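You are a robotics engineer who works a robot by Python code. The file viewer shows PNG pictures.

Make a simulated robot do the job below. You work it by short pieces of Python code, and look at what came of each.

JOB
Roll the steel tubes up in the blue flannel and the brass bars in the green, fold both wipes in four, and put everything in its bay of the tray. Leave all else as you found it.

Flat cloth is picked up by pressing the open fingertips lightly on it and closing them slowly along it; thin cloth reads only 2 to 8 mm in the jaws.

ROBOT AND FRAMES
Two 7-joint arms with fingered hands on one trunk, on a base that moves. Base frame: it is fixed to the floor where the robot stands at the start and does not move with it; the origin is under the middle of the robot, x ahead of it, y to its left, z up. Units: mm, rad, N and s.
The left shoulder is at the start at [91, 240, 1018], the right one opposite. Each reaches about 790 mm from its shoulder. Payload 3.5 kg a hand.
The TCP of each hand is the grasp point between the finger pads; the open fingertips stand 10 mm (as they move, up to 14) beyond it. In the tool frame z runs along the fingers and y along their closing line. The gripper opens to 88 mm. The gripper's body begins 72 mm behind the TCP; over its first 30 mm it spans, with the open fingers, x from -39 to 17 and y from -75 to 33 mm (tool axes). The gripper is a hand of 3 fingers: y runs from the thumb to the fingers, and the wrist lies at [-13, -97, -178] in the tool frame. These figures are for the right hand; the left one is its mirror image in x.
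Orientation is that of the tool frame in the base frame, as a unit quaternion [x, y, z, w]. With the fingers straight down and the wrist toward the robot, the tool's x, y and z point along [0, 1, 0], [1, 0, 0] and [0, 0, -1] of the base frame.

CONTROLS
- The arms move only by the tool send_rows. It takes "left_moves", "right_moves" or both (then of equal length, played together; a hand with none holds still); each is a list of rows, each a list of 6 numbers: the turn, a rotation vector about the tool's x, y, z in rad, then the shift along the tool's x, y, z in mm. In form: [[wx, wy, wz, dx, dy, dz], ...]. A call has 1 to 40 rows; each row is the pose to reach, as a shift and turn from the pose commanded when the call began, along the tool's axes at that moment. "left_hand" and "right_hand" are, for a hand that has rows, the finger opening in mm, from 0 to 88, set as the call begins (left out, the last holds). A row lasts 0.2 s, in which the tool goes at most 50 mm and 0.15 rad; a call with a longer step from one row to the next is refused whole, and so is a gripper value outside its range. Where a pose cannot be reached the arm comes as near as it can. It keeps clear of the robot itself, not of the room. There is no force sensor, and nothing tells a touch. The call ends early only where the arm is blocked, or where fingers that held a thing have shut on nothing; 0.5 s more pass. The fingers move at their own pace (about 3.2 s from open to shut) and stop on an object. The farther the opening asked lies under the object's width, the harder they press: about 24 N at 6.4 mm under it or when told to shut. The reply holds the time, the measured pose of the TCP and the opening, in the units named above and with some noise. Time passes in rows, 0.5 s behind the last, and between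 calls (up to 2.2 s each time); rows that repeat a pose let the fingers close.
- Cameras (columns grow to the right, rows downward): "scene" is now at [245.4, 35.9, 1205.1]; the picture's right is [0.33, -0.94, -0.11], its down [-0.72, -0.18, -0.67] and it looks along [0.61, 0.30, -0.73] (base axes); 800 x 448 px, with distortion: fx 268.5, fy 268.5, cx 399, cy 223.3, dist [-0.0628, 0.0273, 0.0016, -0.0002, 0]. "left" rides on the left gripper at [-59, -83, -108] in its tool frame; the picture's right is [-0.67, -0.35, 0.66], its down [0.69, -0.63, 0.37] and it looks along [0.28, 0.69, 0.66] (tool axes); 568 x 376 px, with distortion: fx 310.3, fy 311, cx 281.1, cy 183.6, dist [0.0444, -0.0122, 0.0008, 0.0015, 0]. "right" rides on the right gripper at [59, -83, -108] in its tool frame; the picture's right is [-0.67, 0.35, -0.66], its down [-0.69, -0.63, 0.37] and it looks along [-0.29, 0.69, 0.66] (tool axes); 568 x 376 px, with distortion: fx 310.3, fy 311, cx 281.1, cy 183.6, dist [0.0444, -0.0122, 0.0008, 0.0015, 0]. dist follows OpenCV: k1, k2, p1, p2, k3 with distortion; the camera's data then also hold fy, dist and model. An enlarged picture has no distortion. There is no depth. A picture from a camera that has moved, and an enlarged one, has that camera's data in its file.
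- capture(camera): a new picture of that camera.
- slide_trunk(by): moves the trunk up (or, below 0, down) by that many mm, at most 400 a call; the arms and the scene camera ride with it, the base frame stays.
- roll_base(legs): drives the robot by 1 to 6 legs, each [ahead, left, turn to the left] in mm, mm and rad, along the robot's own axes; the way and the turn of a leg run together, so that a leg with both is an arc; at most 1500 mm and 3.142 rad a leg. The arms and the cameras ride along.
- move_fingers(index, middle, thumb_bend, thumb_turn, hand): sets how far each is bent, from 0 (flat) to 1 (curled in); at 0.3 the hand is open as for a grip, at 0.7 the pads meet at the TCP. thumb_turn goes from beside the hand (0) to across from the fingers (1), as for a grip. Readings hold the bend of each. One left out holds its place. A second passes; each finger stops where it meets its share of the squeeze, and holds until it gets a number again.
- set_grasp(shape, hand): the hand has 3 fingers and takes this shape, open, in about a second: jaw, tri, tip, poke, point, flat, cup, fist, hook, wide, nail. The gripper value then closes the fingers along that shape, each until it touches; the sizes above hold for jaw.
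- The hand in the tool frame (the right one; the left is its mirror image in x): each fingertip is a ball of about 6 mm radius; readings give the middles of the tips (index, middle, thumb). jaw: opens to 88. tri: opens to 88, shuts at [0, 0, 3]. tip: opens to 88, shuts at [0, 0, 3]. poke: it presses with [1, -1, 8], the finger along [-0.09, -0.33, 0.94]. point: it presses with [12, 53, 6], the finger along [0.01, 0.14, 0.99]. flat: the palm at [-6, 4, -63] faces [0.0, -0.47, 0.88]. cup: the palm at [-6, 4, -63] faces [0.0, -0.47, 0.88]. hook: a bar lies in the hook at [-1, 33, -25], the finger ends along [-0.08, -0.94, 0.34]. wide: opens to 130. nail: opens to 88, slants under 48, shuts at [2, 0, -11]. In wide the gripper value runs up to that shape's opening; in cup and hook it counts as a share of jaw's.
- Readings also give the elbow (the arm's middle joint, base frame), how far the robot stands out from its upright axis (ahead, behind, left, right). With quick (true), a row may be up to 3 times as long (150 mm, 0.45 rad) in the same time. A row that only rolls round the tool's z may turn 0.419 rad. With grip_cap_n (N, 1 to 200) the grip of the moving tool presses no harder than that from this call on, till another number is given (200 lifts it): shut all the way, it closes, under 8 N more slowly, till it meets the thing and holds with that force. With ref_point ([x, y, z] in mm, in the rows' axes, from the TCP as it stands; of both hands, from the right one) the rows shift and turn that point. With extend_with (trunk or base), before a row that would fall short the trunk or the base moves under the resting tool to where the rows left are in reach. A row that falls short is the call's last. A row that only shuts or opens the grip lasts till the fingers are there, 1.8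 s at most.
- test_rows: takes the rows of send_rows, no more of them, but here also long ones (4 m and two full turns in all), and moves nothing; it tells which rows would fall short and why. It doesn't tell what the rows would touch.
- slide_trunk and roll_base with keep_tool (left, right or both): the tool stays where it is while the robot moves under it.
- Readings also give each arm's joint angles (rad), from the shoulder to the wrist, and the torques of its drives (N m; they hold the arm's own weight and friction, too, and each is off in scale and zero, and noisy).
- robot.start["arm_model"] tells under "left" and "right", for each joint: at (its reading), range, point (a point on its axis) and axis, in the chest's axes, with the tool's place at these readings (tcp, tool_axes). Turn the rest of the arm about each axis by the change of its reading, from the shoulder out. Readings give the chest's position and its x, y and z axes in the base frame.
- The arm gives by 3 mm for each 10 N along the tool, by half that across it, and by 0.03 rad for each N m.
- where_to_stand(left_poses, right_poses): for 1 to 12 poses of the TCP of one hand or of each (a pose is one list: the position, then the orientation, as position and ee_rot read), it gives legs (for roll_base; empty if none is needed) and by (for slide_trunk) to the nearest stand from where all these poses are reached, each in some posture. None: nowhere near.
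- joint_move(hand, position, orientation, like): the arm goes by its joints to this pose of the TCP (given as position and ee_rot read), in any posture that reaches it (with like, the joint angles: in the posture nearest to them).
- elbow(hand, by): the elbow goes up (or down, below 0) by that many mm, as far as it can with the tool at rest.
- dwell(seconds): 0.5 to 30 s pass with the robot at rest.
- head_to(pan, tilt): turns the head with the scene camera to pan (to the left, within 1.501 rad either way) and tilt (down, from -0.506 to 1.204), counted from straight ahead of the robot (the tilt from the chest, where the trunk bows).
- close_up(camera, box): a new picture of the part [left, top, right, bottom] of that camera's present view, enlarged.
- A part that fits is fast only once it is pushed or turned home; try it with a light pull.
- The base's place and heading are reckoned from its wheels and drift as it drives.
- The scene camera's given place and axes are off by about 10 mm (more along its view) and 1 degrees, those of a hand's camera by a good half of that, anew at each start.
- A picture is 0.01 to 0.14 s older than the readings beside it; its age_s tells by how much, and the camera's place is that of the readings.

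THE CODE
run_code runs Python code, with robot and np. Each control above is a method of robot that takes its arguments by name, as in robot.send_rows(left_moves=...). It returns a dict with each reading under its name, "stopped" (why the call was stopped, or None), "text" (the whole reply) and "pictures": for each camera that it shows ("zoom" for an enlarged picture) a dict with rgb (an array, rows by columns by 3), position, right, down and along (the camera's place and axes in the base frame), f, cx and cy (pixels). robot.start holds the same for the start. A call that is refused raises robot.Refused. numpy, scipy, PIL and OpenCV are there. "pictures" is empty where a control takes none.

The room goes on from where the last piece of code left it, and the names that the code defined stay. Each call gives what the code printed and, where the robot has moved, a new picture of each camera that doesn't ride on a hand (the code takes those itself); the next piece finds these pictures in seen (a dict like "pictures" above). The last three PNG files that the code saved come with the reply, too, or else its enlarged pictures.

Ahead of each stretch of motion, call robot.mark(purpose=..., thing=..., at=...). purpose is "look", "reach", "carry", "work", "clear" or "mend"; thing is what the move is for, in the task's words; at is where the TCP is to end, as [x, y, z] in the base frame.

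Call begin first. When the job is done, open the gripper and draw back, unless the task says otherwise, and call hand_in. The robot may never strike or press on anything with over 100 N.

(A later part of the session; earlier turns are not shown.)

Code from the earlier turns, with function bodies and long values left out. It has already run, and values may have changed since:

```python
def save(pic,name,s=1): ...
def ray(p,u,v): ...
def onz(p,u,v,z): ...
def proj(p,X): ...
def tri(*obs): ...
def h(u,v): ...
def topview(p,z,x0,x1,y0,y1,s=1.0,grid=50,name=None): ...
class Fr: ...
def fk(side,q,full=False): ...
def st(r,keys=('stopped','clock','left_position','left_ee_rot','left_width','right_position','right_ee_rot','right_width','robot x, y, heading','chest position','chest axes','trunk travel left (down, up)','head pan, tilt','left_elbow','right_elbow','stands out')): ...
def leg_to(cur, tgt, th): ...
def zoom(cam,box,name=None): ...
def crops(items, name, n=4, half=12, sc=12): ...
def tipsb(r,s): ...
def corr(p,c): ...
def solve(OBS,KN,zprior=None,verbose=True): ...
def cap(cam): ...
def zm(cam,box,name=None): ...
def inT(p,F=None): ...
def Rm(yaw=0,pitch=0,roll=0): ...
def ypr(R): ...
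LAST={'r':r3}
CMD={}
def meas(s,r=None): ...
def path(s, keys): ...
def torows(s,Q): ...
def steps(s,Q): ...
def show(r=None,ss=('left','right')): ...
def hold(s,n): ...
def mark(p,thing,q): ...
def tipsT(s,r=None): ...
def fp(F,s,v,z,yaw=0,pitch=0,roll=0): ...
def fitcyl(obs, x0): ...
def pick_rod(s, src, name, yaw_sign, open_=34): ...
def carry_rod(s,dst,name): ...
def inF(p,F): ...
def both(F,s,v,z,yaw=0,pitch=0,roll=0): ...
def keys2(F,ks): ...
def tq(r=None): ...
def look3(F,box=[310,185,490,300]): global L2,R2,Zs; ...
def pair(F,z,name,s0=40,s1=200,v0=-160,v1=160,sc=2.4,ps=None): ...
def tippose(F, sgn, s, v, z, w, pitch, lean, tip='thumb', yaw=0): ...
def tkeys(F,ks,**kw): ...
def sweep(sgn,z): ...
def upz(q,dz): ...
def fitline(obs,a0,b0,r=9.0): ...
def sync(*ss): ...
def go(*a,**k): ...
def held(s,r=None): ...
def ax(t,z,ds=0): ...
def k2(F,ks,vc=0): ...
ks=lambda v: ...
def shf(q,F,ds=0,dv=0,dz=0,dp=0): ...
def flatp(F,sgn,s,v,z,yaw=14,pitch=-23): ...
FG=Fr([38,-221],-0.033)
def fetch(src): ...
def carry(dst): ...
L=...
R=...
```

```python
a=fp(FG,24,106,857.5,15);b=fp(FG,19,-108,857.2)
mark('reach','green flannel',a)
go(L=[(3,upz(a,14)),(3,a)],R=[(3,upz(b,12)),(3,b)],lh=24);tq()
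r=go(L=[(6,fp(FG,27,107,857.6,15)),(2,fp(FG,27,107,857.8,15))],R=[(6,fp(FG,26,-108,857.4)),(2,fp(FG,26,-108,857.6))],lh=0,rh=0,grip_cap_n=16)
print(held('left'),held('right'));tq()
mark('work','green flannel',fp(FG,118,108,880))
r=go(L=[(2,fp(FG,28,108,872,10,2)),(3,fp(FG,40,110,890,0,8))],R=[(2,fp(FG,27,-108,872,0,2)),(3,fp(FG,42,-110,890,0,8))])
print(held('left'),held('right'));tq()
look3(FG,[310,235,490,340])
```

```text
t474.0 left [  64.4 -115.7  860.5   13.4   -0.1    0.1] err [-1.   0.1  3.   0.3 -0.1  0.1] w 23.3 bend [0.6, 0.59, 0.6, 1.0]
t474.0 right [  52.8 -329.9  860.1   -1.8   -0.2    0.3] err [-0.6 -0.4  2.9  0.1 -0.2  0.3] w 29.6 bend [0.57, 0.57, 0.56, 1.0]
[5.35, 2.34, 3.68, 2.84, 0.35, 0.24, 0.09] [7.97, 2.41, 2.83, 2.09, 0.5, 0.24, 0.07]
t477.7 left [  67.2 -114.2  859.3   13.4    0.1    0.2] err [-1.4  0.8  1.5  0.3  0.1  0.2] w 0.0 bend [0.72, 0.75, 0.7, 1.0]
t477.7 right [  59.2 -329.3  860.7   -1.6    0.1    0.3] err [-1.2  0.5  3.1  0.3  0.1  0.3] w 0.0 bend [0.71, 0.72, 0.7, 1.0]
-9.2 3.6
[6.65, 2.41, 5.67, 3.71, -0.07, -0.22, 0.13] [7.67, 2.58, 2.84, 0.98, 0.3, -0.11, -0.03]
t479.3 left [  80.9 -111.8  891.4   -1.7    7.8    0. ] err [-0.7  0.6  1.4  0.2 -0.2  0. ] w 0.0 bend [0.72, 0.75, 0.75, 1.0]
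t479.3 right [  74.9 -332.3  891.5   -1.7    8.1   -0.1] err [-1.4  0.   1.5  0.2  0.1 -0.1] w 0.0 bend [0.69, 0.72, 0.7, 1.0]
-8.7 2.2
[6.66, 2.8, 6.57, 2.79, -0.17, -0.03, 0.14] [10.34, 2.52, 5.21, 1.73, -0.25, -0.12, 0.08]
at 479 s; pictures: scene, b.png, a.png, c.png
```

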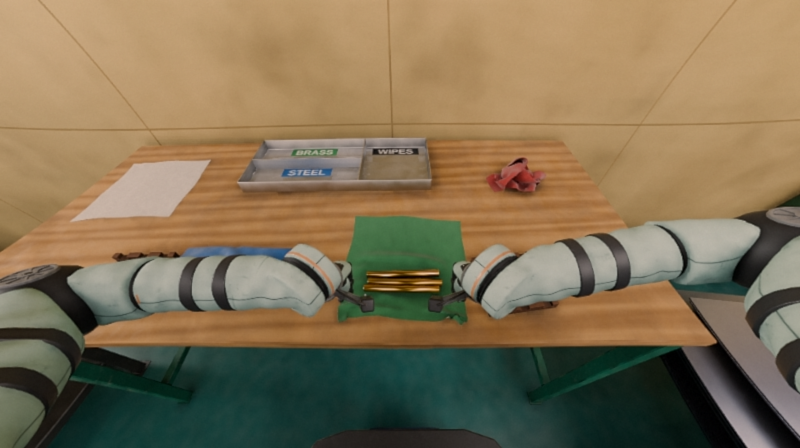

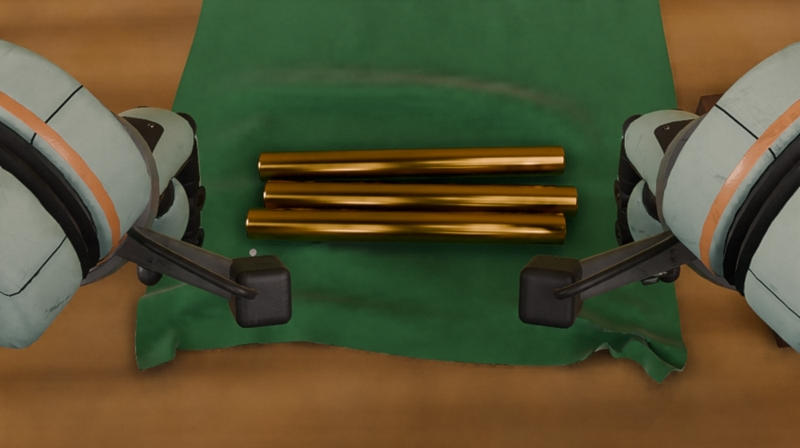

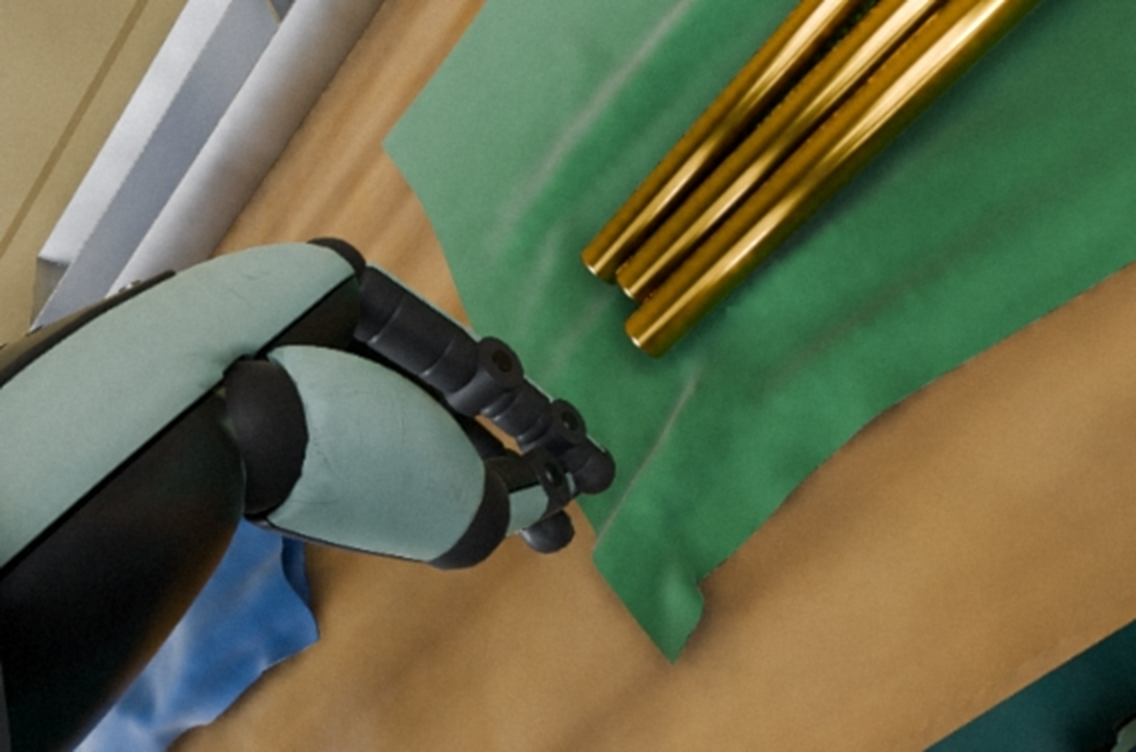

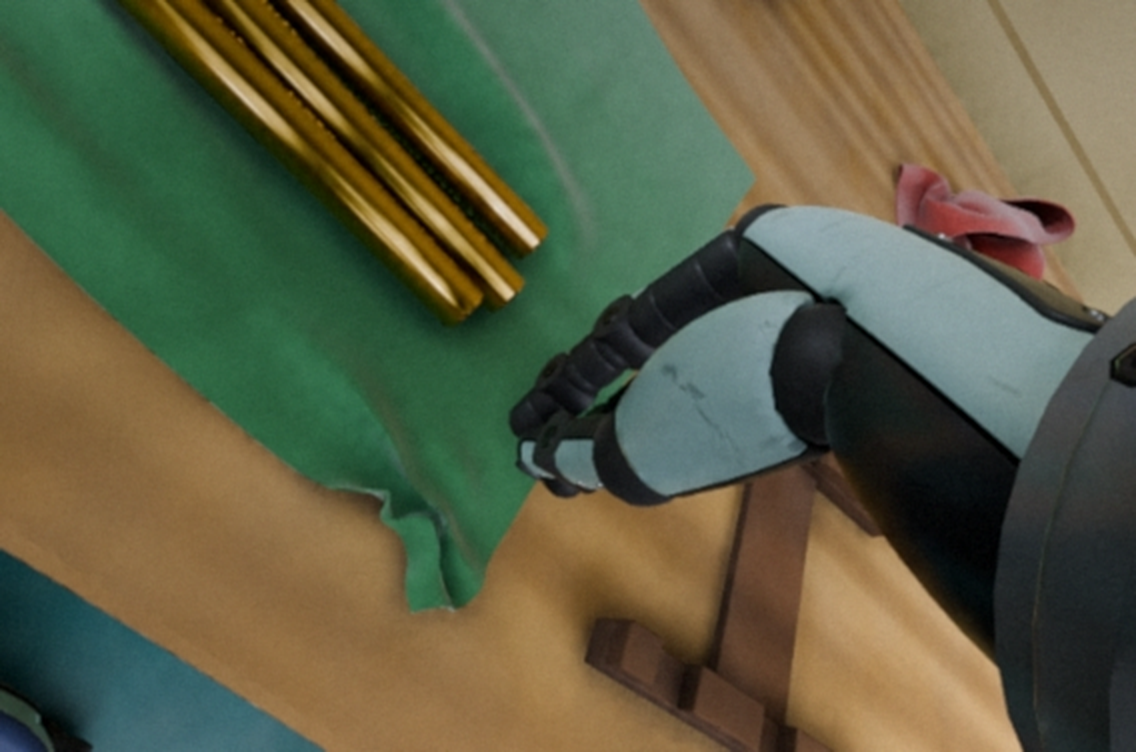

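```python
pair(FG,852,'b.png',-30,130,-160,160,2.6)
Zg=zm('scene',[320,205,485,335],None);topview(inF(Zg,FG),851,-30,330,-170,170,2.4,20,'a.png')
print(LAST['r']['left_fingertips'],LAST['r']['right_fingertips'])
```

```text
[[-5.7, -1.8, 2.6], [9.1, -6.9, -2.4], [0.8, 4.3, -0.7]] [[6.0, 6.2, 3.5], [-10.1, -1.3, 1.8], [0.3, 0.2, 1.6]]
at 479 s; pictures: b.png, a.png
```

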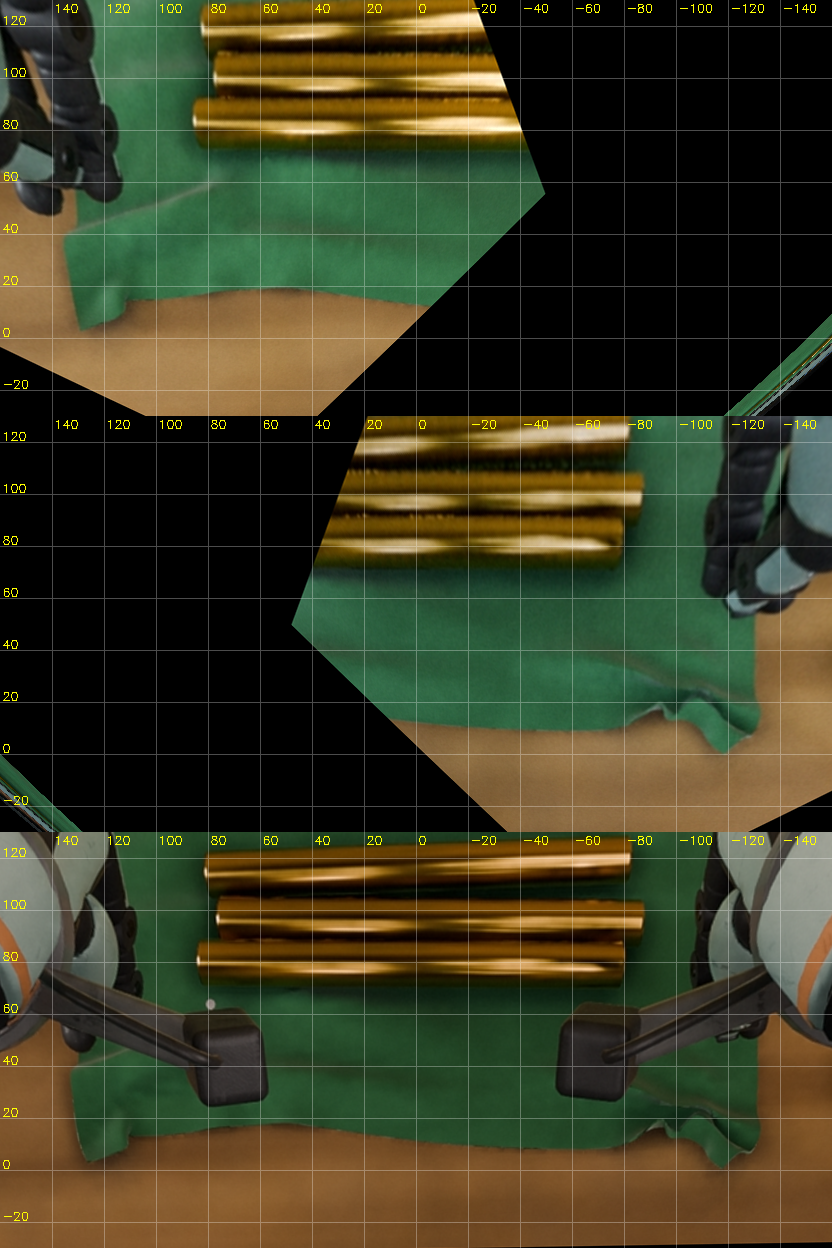

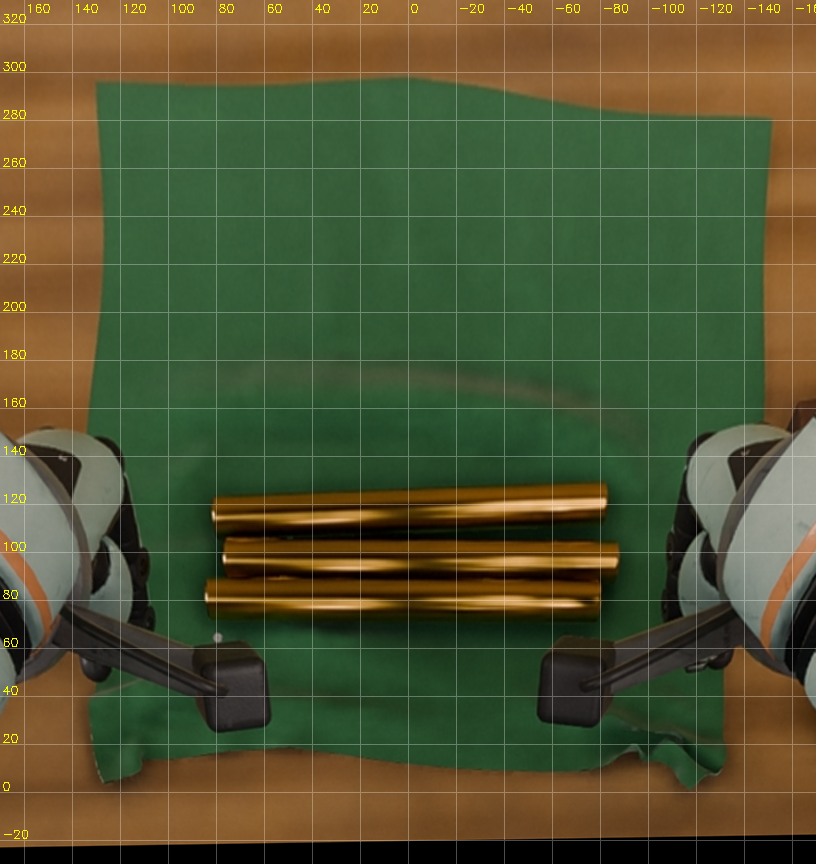

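```python
a=fp(FG,38,104,857.5,0,-3);b=fp(FG,26,-105,857.4,0,-3)
mark('mend','green flannel',a)
go(L=[(4,upz(a,16)),(3,a)],R=[(4,upz(b,18)),(3,b)],lh=31,rh=31);tq()
print(FG.t(tipsT('left')).round(1),FG.t(tipsT('right')).round(1))
r=go(L=[(6,fp(FG,51,104,857.8,0,-7)),(2,fp(FG,51,104,858,0,-7))],R=[(6,fp(FG,39,-105,857.7,0,-7)),(2,fp(FG,39,-105,857.9,0,-7))],lh=0,rh=0,grip_cap_n=20)
print(held('left'),held('right'),r['left_fingertips'],r['right_fingertips']);tq()
look3(FG,[310,235,490,340])
```

```text
t481.3 left [  77.3 -118.   861.3   -1.8   -2.9   -0.3] err [-2.1  0.3  3.8  0.1  0.1 -0.3] w 29.6 bend [0.56, 0.55, 0.56, 1.0]
t481.3 right [  58.7 -326.1  861.2   -1.7   -2.9   -0. ] err [-1.8  0.7  3.8  0.2  0.1 -0. ] w 29.2 bend [0.56, 0.56, 0.57, 1.0]
[5.06, 3.04, 3.54, 1.93, 0.24, 0.35, 0.1] [7.85, 2.52, 2.82, 1.04, 0.42, 0.3, 0.0]
[[ 57.1 100.1 858.3]
 [ 57.9 113.3 859. ]
 [ 14.9 105.4 858.4]] [[  45.1  -98.7  858.2]
 [  46.4 -113.5  858.5]
 [   3.8 -103.5  858. ]]
t483.7 left [  90.6 -118.8  862.5   -1.9   -7.    -0.2] err [-1.8 -0.   4.5  0.  -0.  -0.2] w 0.0 bend [0.71, 0.72, 0.7, 1.0]
t483.7 right [  71.1 -326.7  861.6   -1.5   -6.9   -0.1] err [-2.4  0.5  3.7  0.4  0.1 -0.1] w 0.0 bend [0.71, 0.72, 0.7, 1.0]
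9.4 5.8 [[-4.9, -0.3, 3.2], [7.7, -1.9, 2.9], [-0.5, -10.5, 3.7]] [[6.4, -0.2, 2.7], [-9.5, -1.5, 2.7], [-0.9, -6.6, 2.3]]
[5.09, 3.65, 3.04, 1.86, 0.29, 0.1, 0.11] [7.9, 3.57, 2.69, 0.78, 0.36, -0.05, 0.07]
at 484 s; pictures: scene, b.png, a.png, c.png
```

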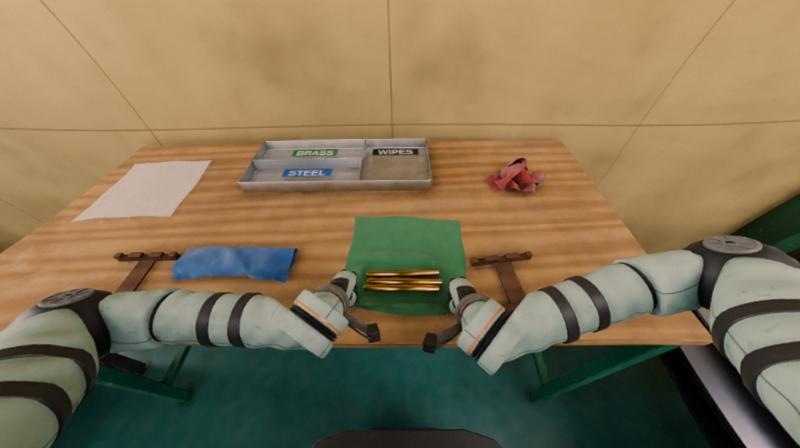

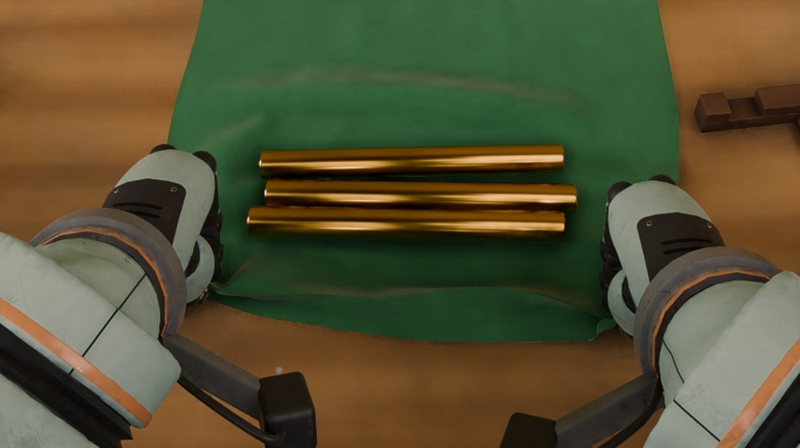

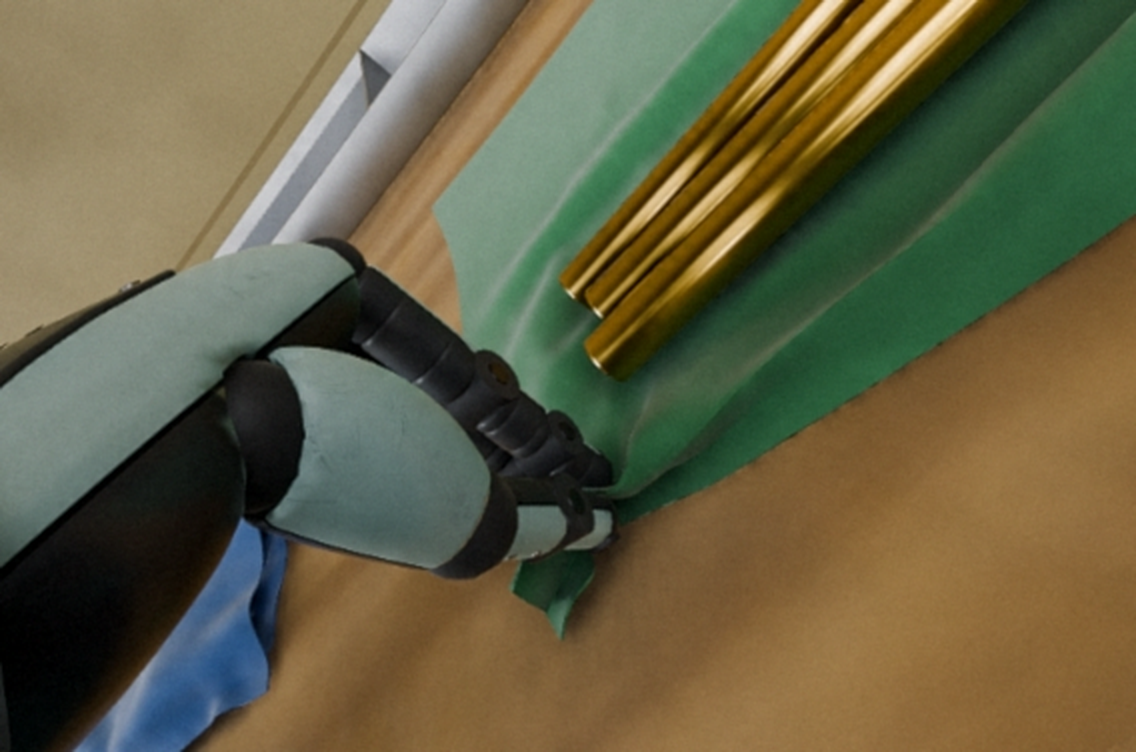

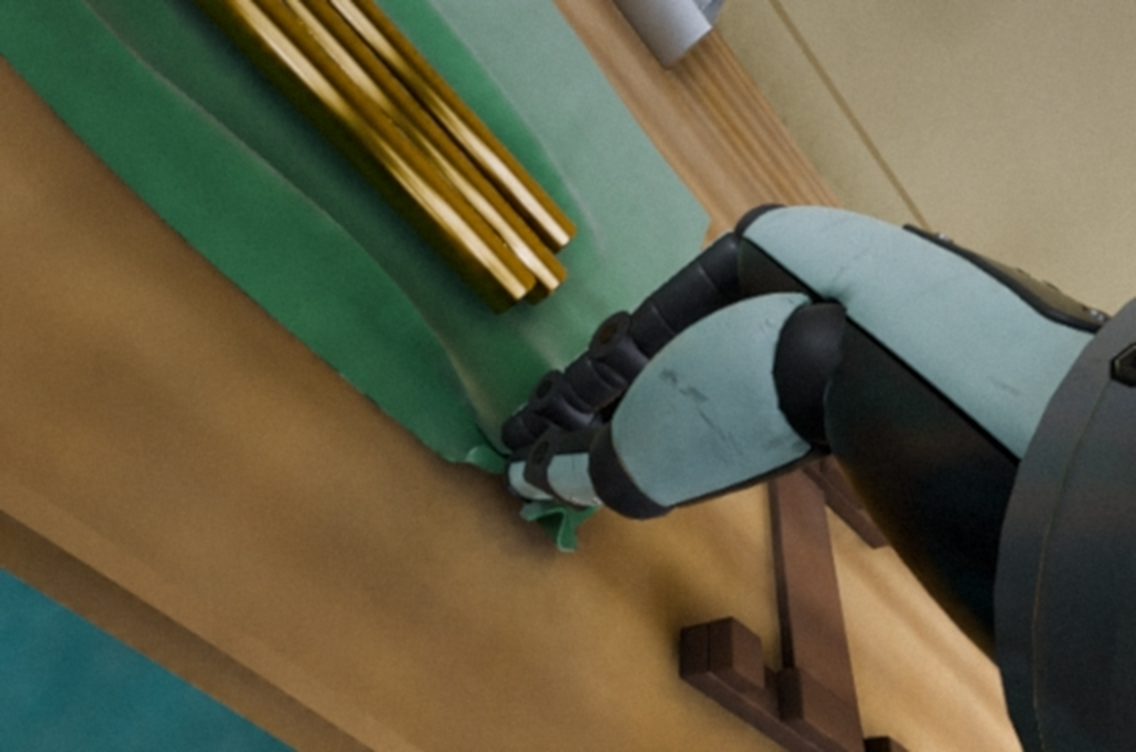

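```python
mark('work','green flannel',fp(FG,128,106,880))
r=go(L=[(2,fp(FG,54,104,868,0,-5)),(3,fp(FG,68,106,879,0,4))],R=[(2,fp(FG,43,-105,871,0,-5)),(3,fp(FG,64,-107,888,0,4))])
print(held('left'),held('right'));tq()
look3(FG,[310,235,490,340])
```

```text
t485.2 left [ 108.  -117.   880.8   -1.9    4.2    0. ] err [-1.5  0.3  1.8 -0.   0.2  0. ] w 0.0 bend [0.71, 0.72, 0.7, 1.0]
t485.2 right [  97.1 -330.4  889.4   -1.7    4.1    0.1] err [-1.3 -0.3  1.4  0.2  0.1  0.1] w 0.0 bend [0.71, 0.72, 0.7, 1.0]
9.6 5.8
[7.42, 3.71, 7.02, 2.46, -0.12, -0.09, 0.05] [10.34, 2.59, 5.17, 1.14, -0.2, -0.16, 0.03]
at 486 s; pictures: scene, b.png, a.png, c.png
```

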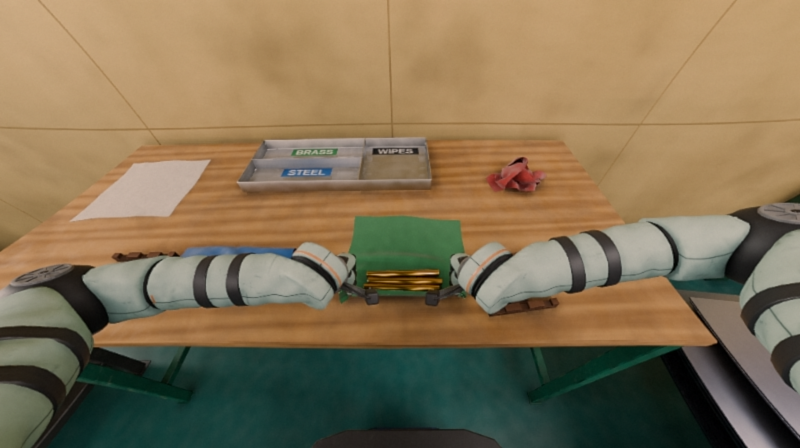

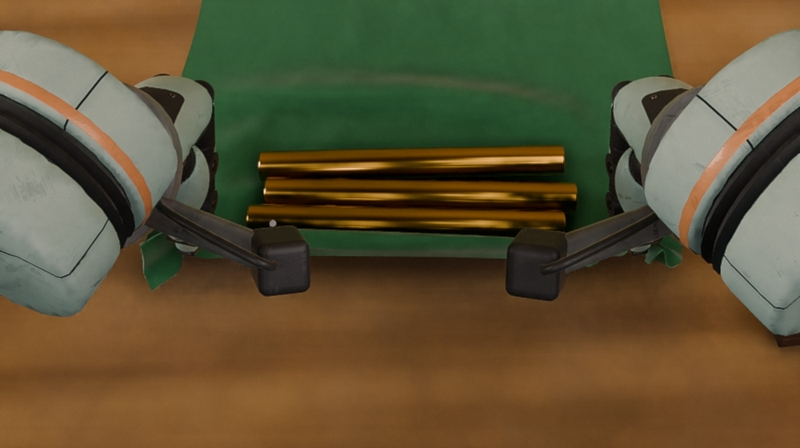

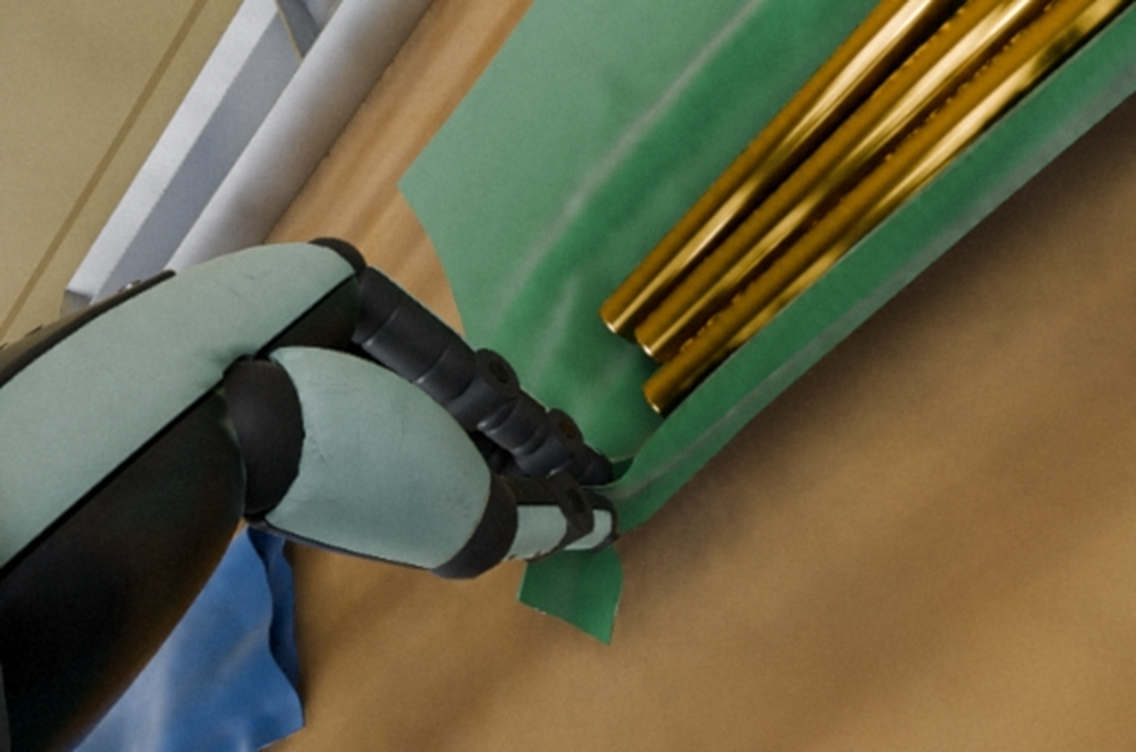

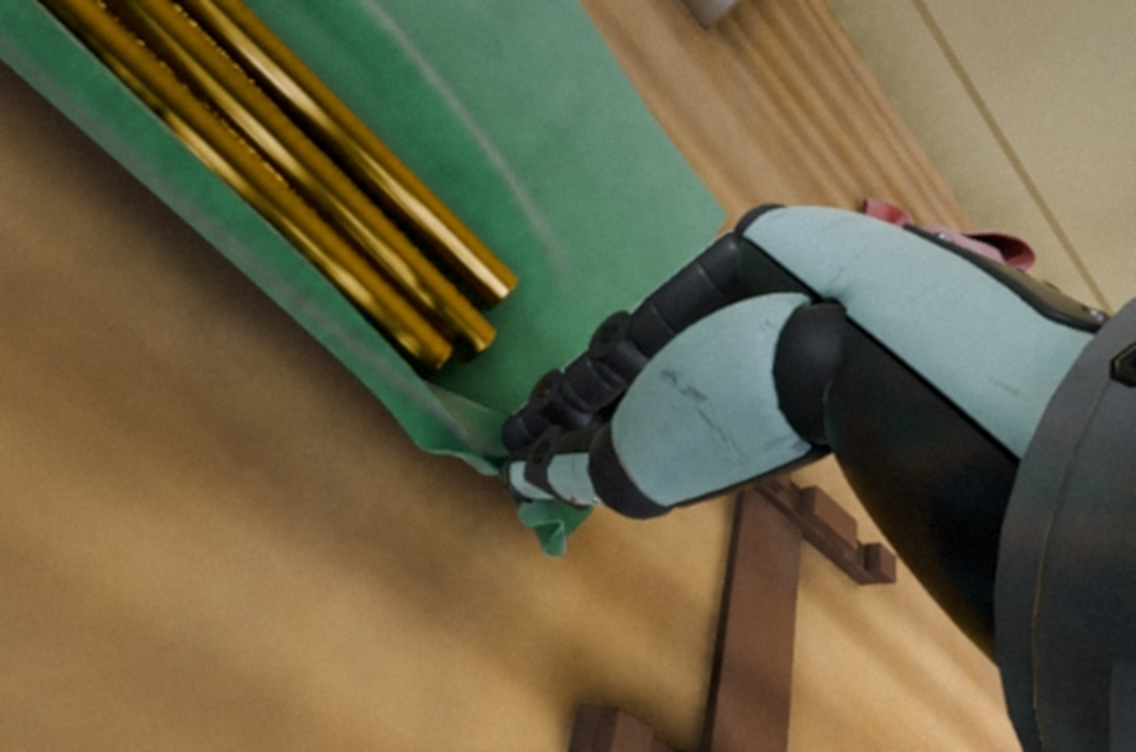

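```python
r=go(L=[(5,fp(FG,95,106,885,0,18)),(7,fp(FG,130,106,880,0,34))],R=[(5,fp(FG,100,-107,893,0,18)),(7,fp(FG,140,-107,882,0,34))])
print(held('left'),held('right'));tq()
look3(FG,[310,225,490,330])
pair(FG,864,'b.png',50,200,-160,160,2.4)
```

```text
t488.5 left [ 170.8 -119.2  881.    -2.    33.6   -0.3] err [-0.6  0.2  1.  -0.1 -0.4 -0.3] w 0.0 bend [0.71, 0.72, 0.7, 1.0]
t488.5 right [ 173.5 -332.4  882.6   -1.6   33.9    0.2] err [-0.9  0.2  0.6  0.3 -0.1  0.2] w 0.0 bend [0.71, 0.71, 0.74, 1.0]
7.9 1.2
[9.62, 3.85, 7.6, 2.14, -0.02, 0.1, 0.11] [13.89, 3.02, 5.77, 0.65, 0.03, 0.1, 0.09]
at 491 s; pictures: scene, a.png, c.png, b.png
```

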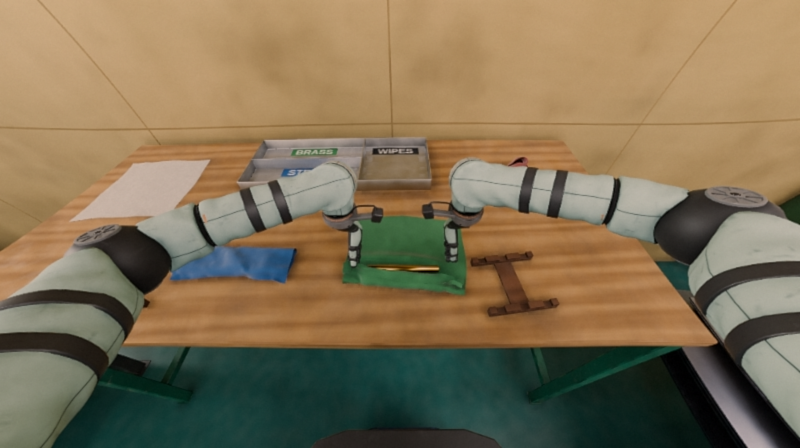

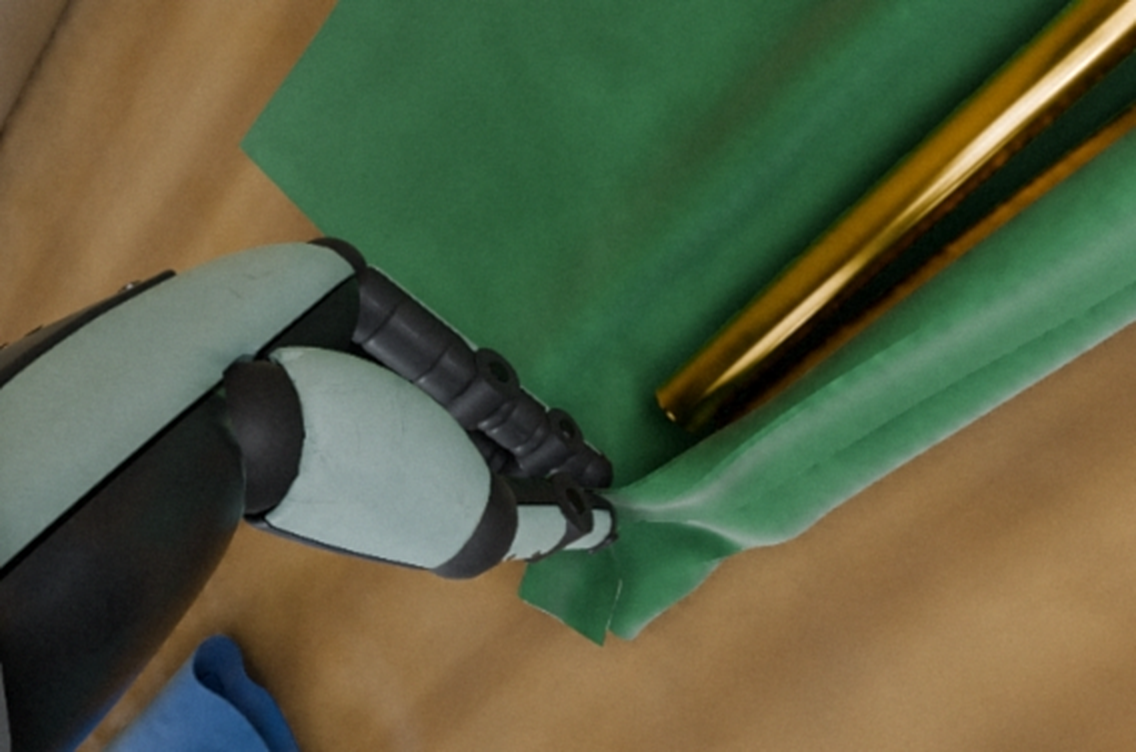

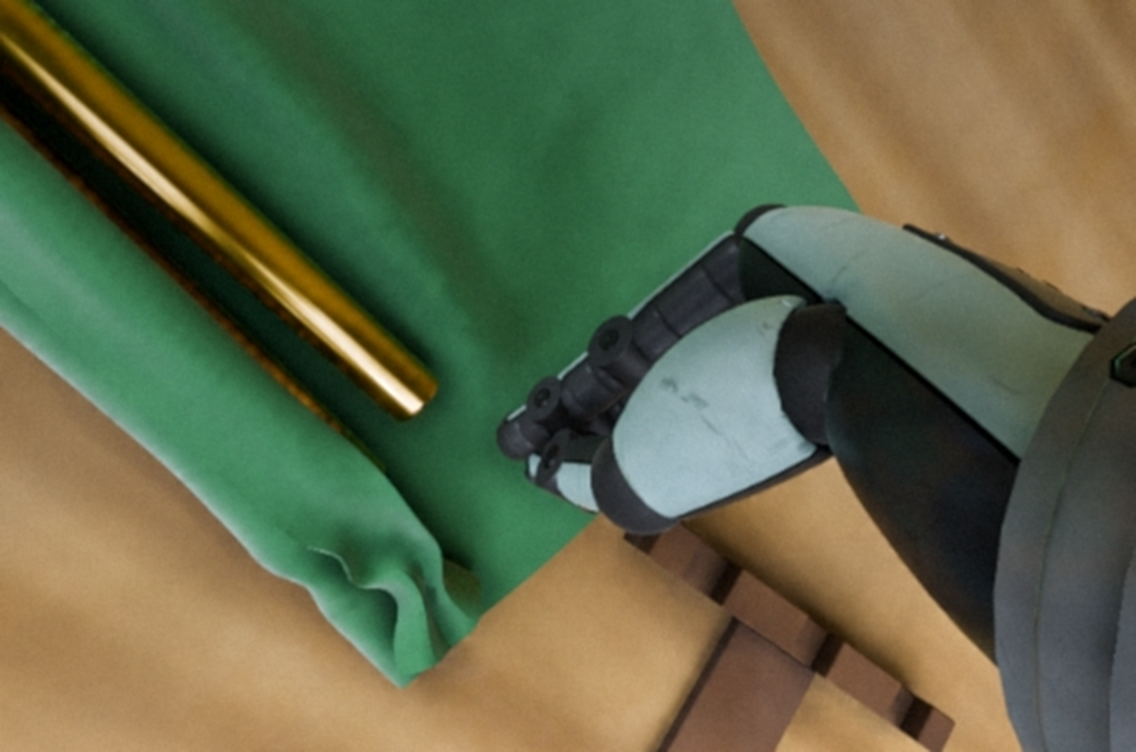

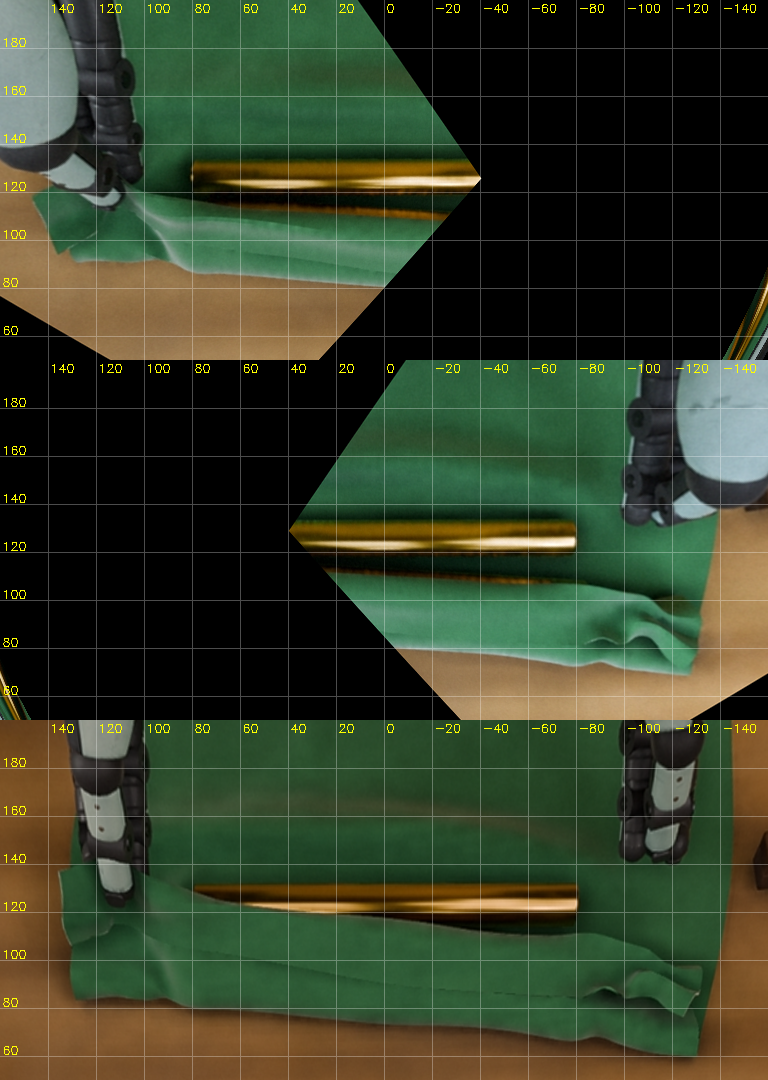

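```python
mark('clear','green flannel',fp(FG,140,106,900))
go(L=hold('left',2),R=[(2,fp(FG,138,-106,888,0,32))],lh=16,rh=16,quiet=True)
a=fp(FG,121,61,877.3,0,-10,-12);b=fp(FG,103,-65,878.0,0,-10,12)
mark('mend','green flannel',a)
r=go(L=[(3,fp(FG,141,104,900,0,24,-2)),(7,upz(a,20))],R=[(3,fp(FG,132,-102,900,0,22,2)),(7,upz(b,20))])
look3(FG,[310,225,490,330])
pair(FG,868,'b.png',50,200,-160,160,2.4)
```

```text
t494.6 left [ 160.2 -163.3  898.4   -1.9  -10.1  -12.2] err [-0.7  0.7  1.1 -0.  -0.1 -0.2] w 18.5 bend [0.63, 0.63, 0.61, 1.0]
t494.6 right [ 138.  -289.4  899.    -2.    -9.9   11.9] err [-0.8 -0.   1.  -0.1  0.1 -0.1] w 17.8 bend [0.63, 0.62, 0.61, 1.0]
at 495 s; pictures: scene, a.png, c.png, b.png
```

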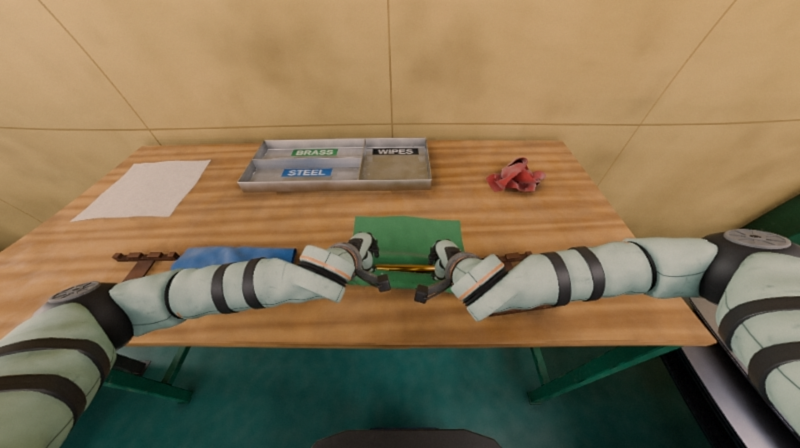

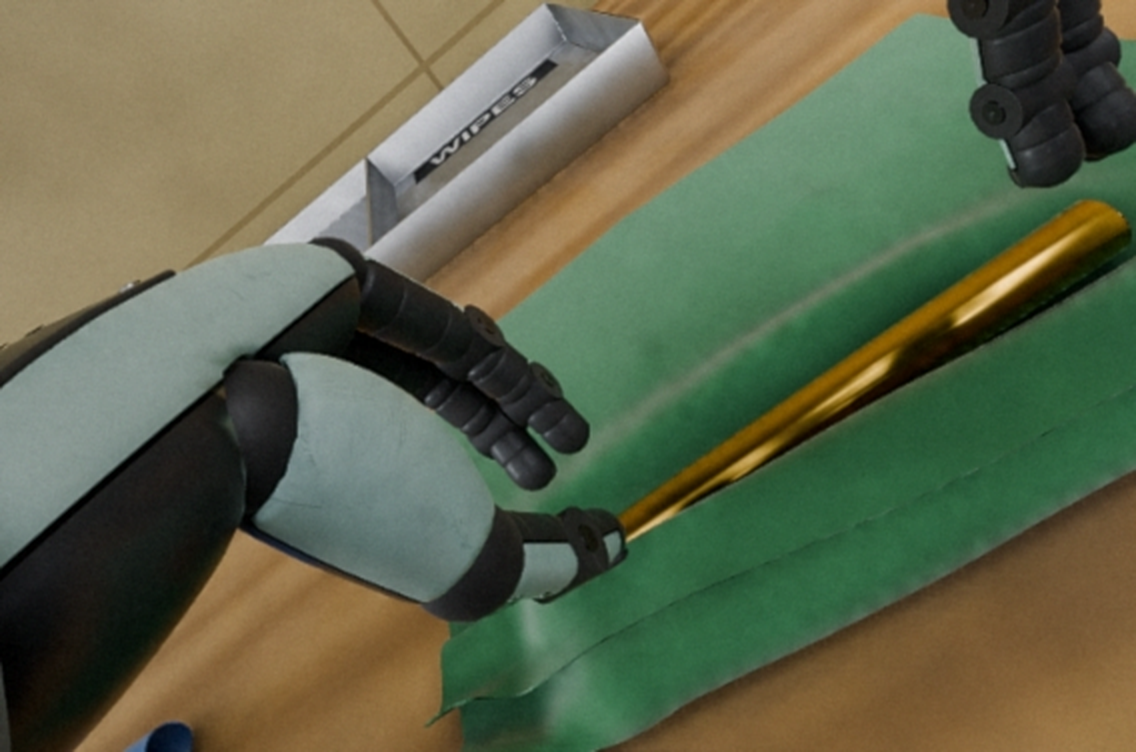

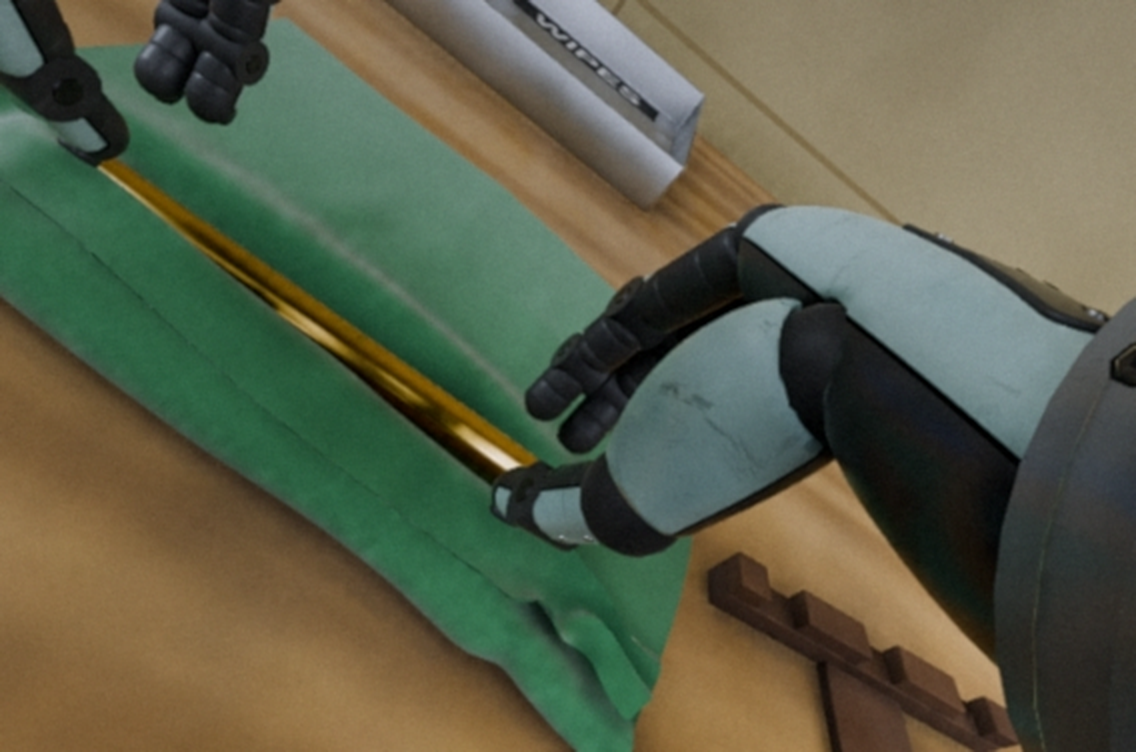

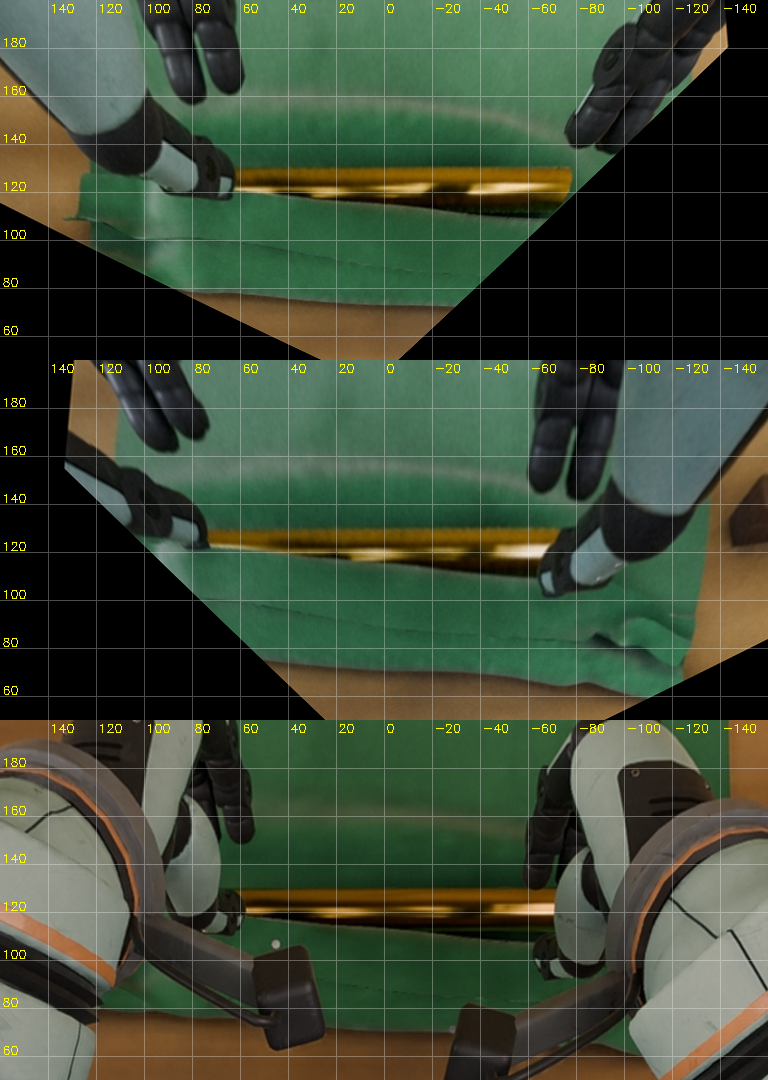

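```python
a=fp(FG,118.5,61,877.3,0,-10,-12);b=fp(FG,104,-65,878.0,0,-10,12)
r=go(L=[(4,a)],R=[(4,b)]);tq();print(FG.t(tipsT('left')).round(1),FG.t(tipsT('right')).round(1))
```

```text
t495.9 left [ 157.3 -163.5  878.7   -1.9  -10.1  -12.2] err [-1.1  0.4  1.4 -0.  -0.1 -0.2] w 18.5 bend [0.63, 0.63, 0.61, 1.0]
t495.9 right [ 138.4 -289.1  878.9   -2.    -9.8   11.9] err [-1.4  0.3  0.9 -0.1  0.2 -0.1] w 17.8 bend [0.63, 0.62, 0.61, 1.0]
[7.06, 3.21, 6.51, 3.55, -0.13, 0.08, 0.1] [10.45, 3.05, 5.11, 1.78, -0.27, -0.01, 0.04]
[[131.7  55.8 879.7]
 [131.3  69.2 876.4]
 [103.1  61.3 873.2]] [[116.2 -59.3 879.3]
 [117.1 -73.5 876.5]
 [ 89.2 -64.7 874.7]]
at 496 s; pictures: scene
```

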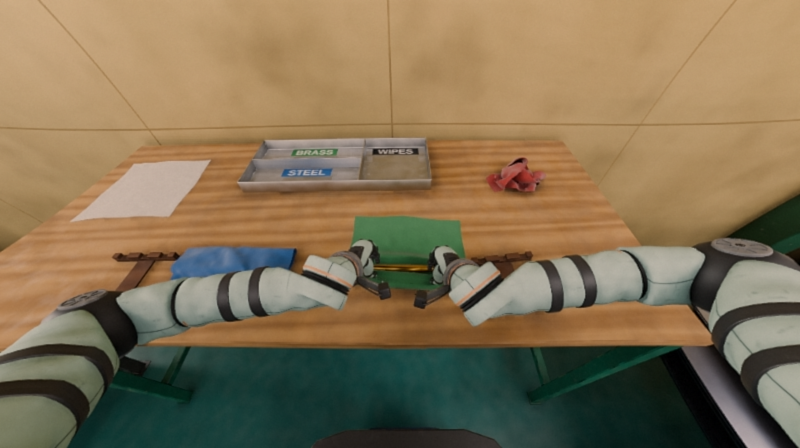

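```python
mark('mend','green flannel',fp(FG,155,61,877))
r=go(L=[(1,shf(a,FG,2,0,-0.2)),(8,shf(a,FG,34,0,-0.2))],R=[(1,shf(b,FG,2,0,-1.4)),(8,shf(b,FG,42,0,-1.6))]);tq()
print(FG.t(tipsT('left')).round(1),FG.t(tipsT('right')).round(1))
look3(FG,[310,225,490,330])
pair(FG,868,'b.png',50,200,-160,160,2.4)
```

```text
t498.7 left [ 191.2 -164.7  878.5   -1.9  -10.1  -12.2] err [-1.2  0.3  1.4 -0.  -0.1 -0.2] w 15.9 bend [0.63, 0.63, 0.64, 1.0]
t498.7 right [ 180.4 -290.7  878.8   -2.    -9.7   11.9] err [-1.4  0.1  2.4 -0.1  0.3 -0.1] w 15.9 bend [0.63, 0.62, 0.63, 1.0]
[7.41, 2.59, 7.09, 3.36, -0.18, 0.07, 0.12] [10.04, 3.09, 4.03, 1.13, 0.19, -0.06, -0.01]
[[165.6  55.7 879.5]
 [165.2  69.1 876.2]
 [137.8  60.5 872.2]] [[158.2 -59.5 879.2]
 [159.1 -73.6 876.3]
 [132.  -64.3 874.9]]
at 501 s; pictures: scene, a.png, c.png, b.png
```

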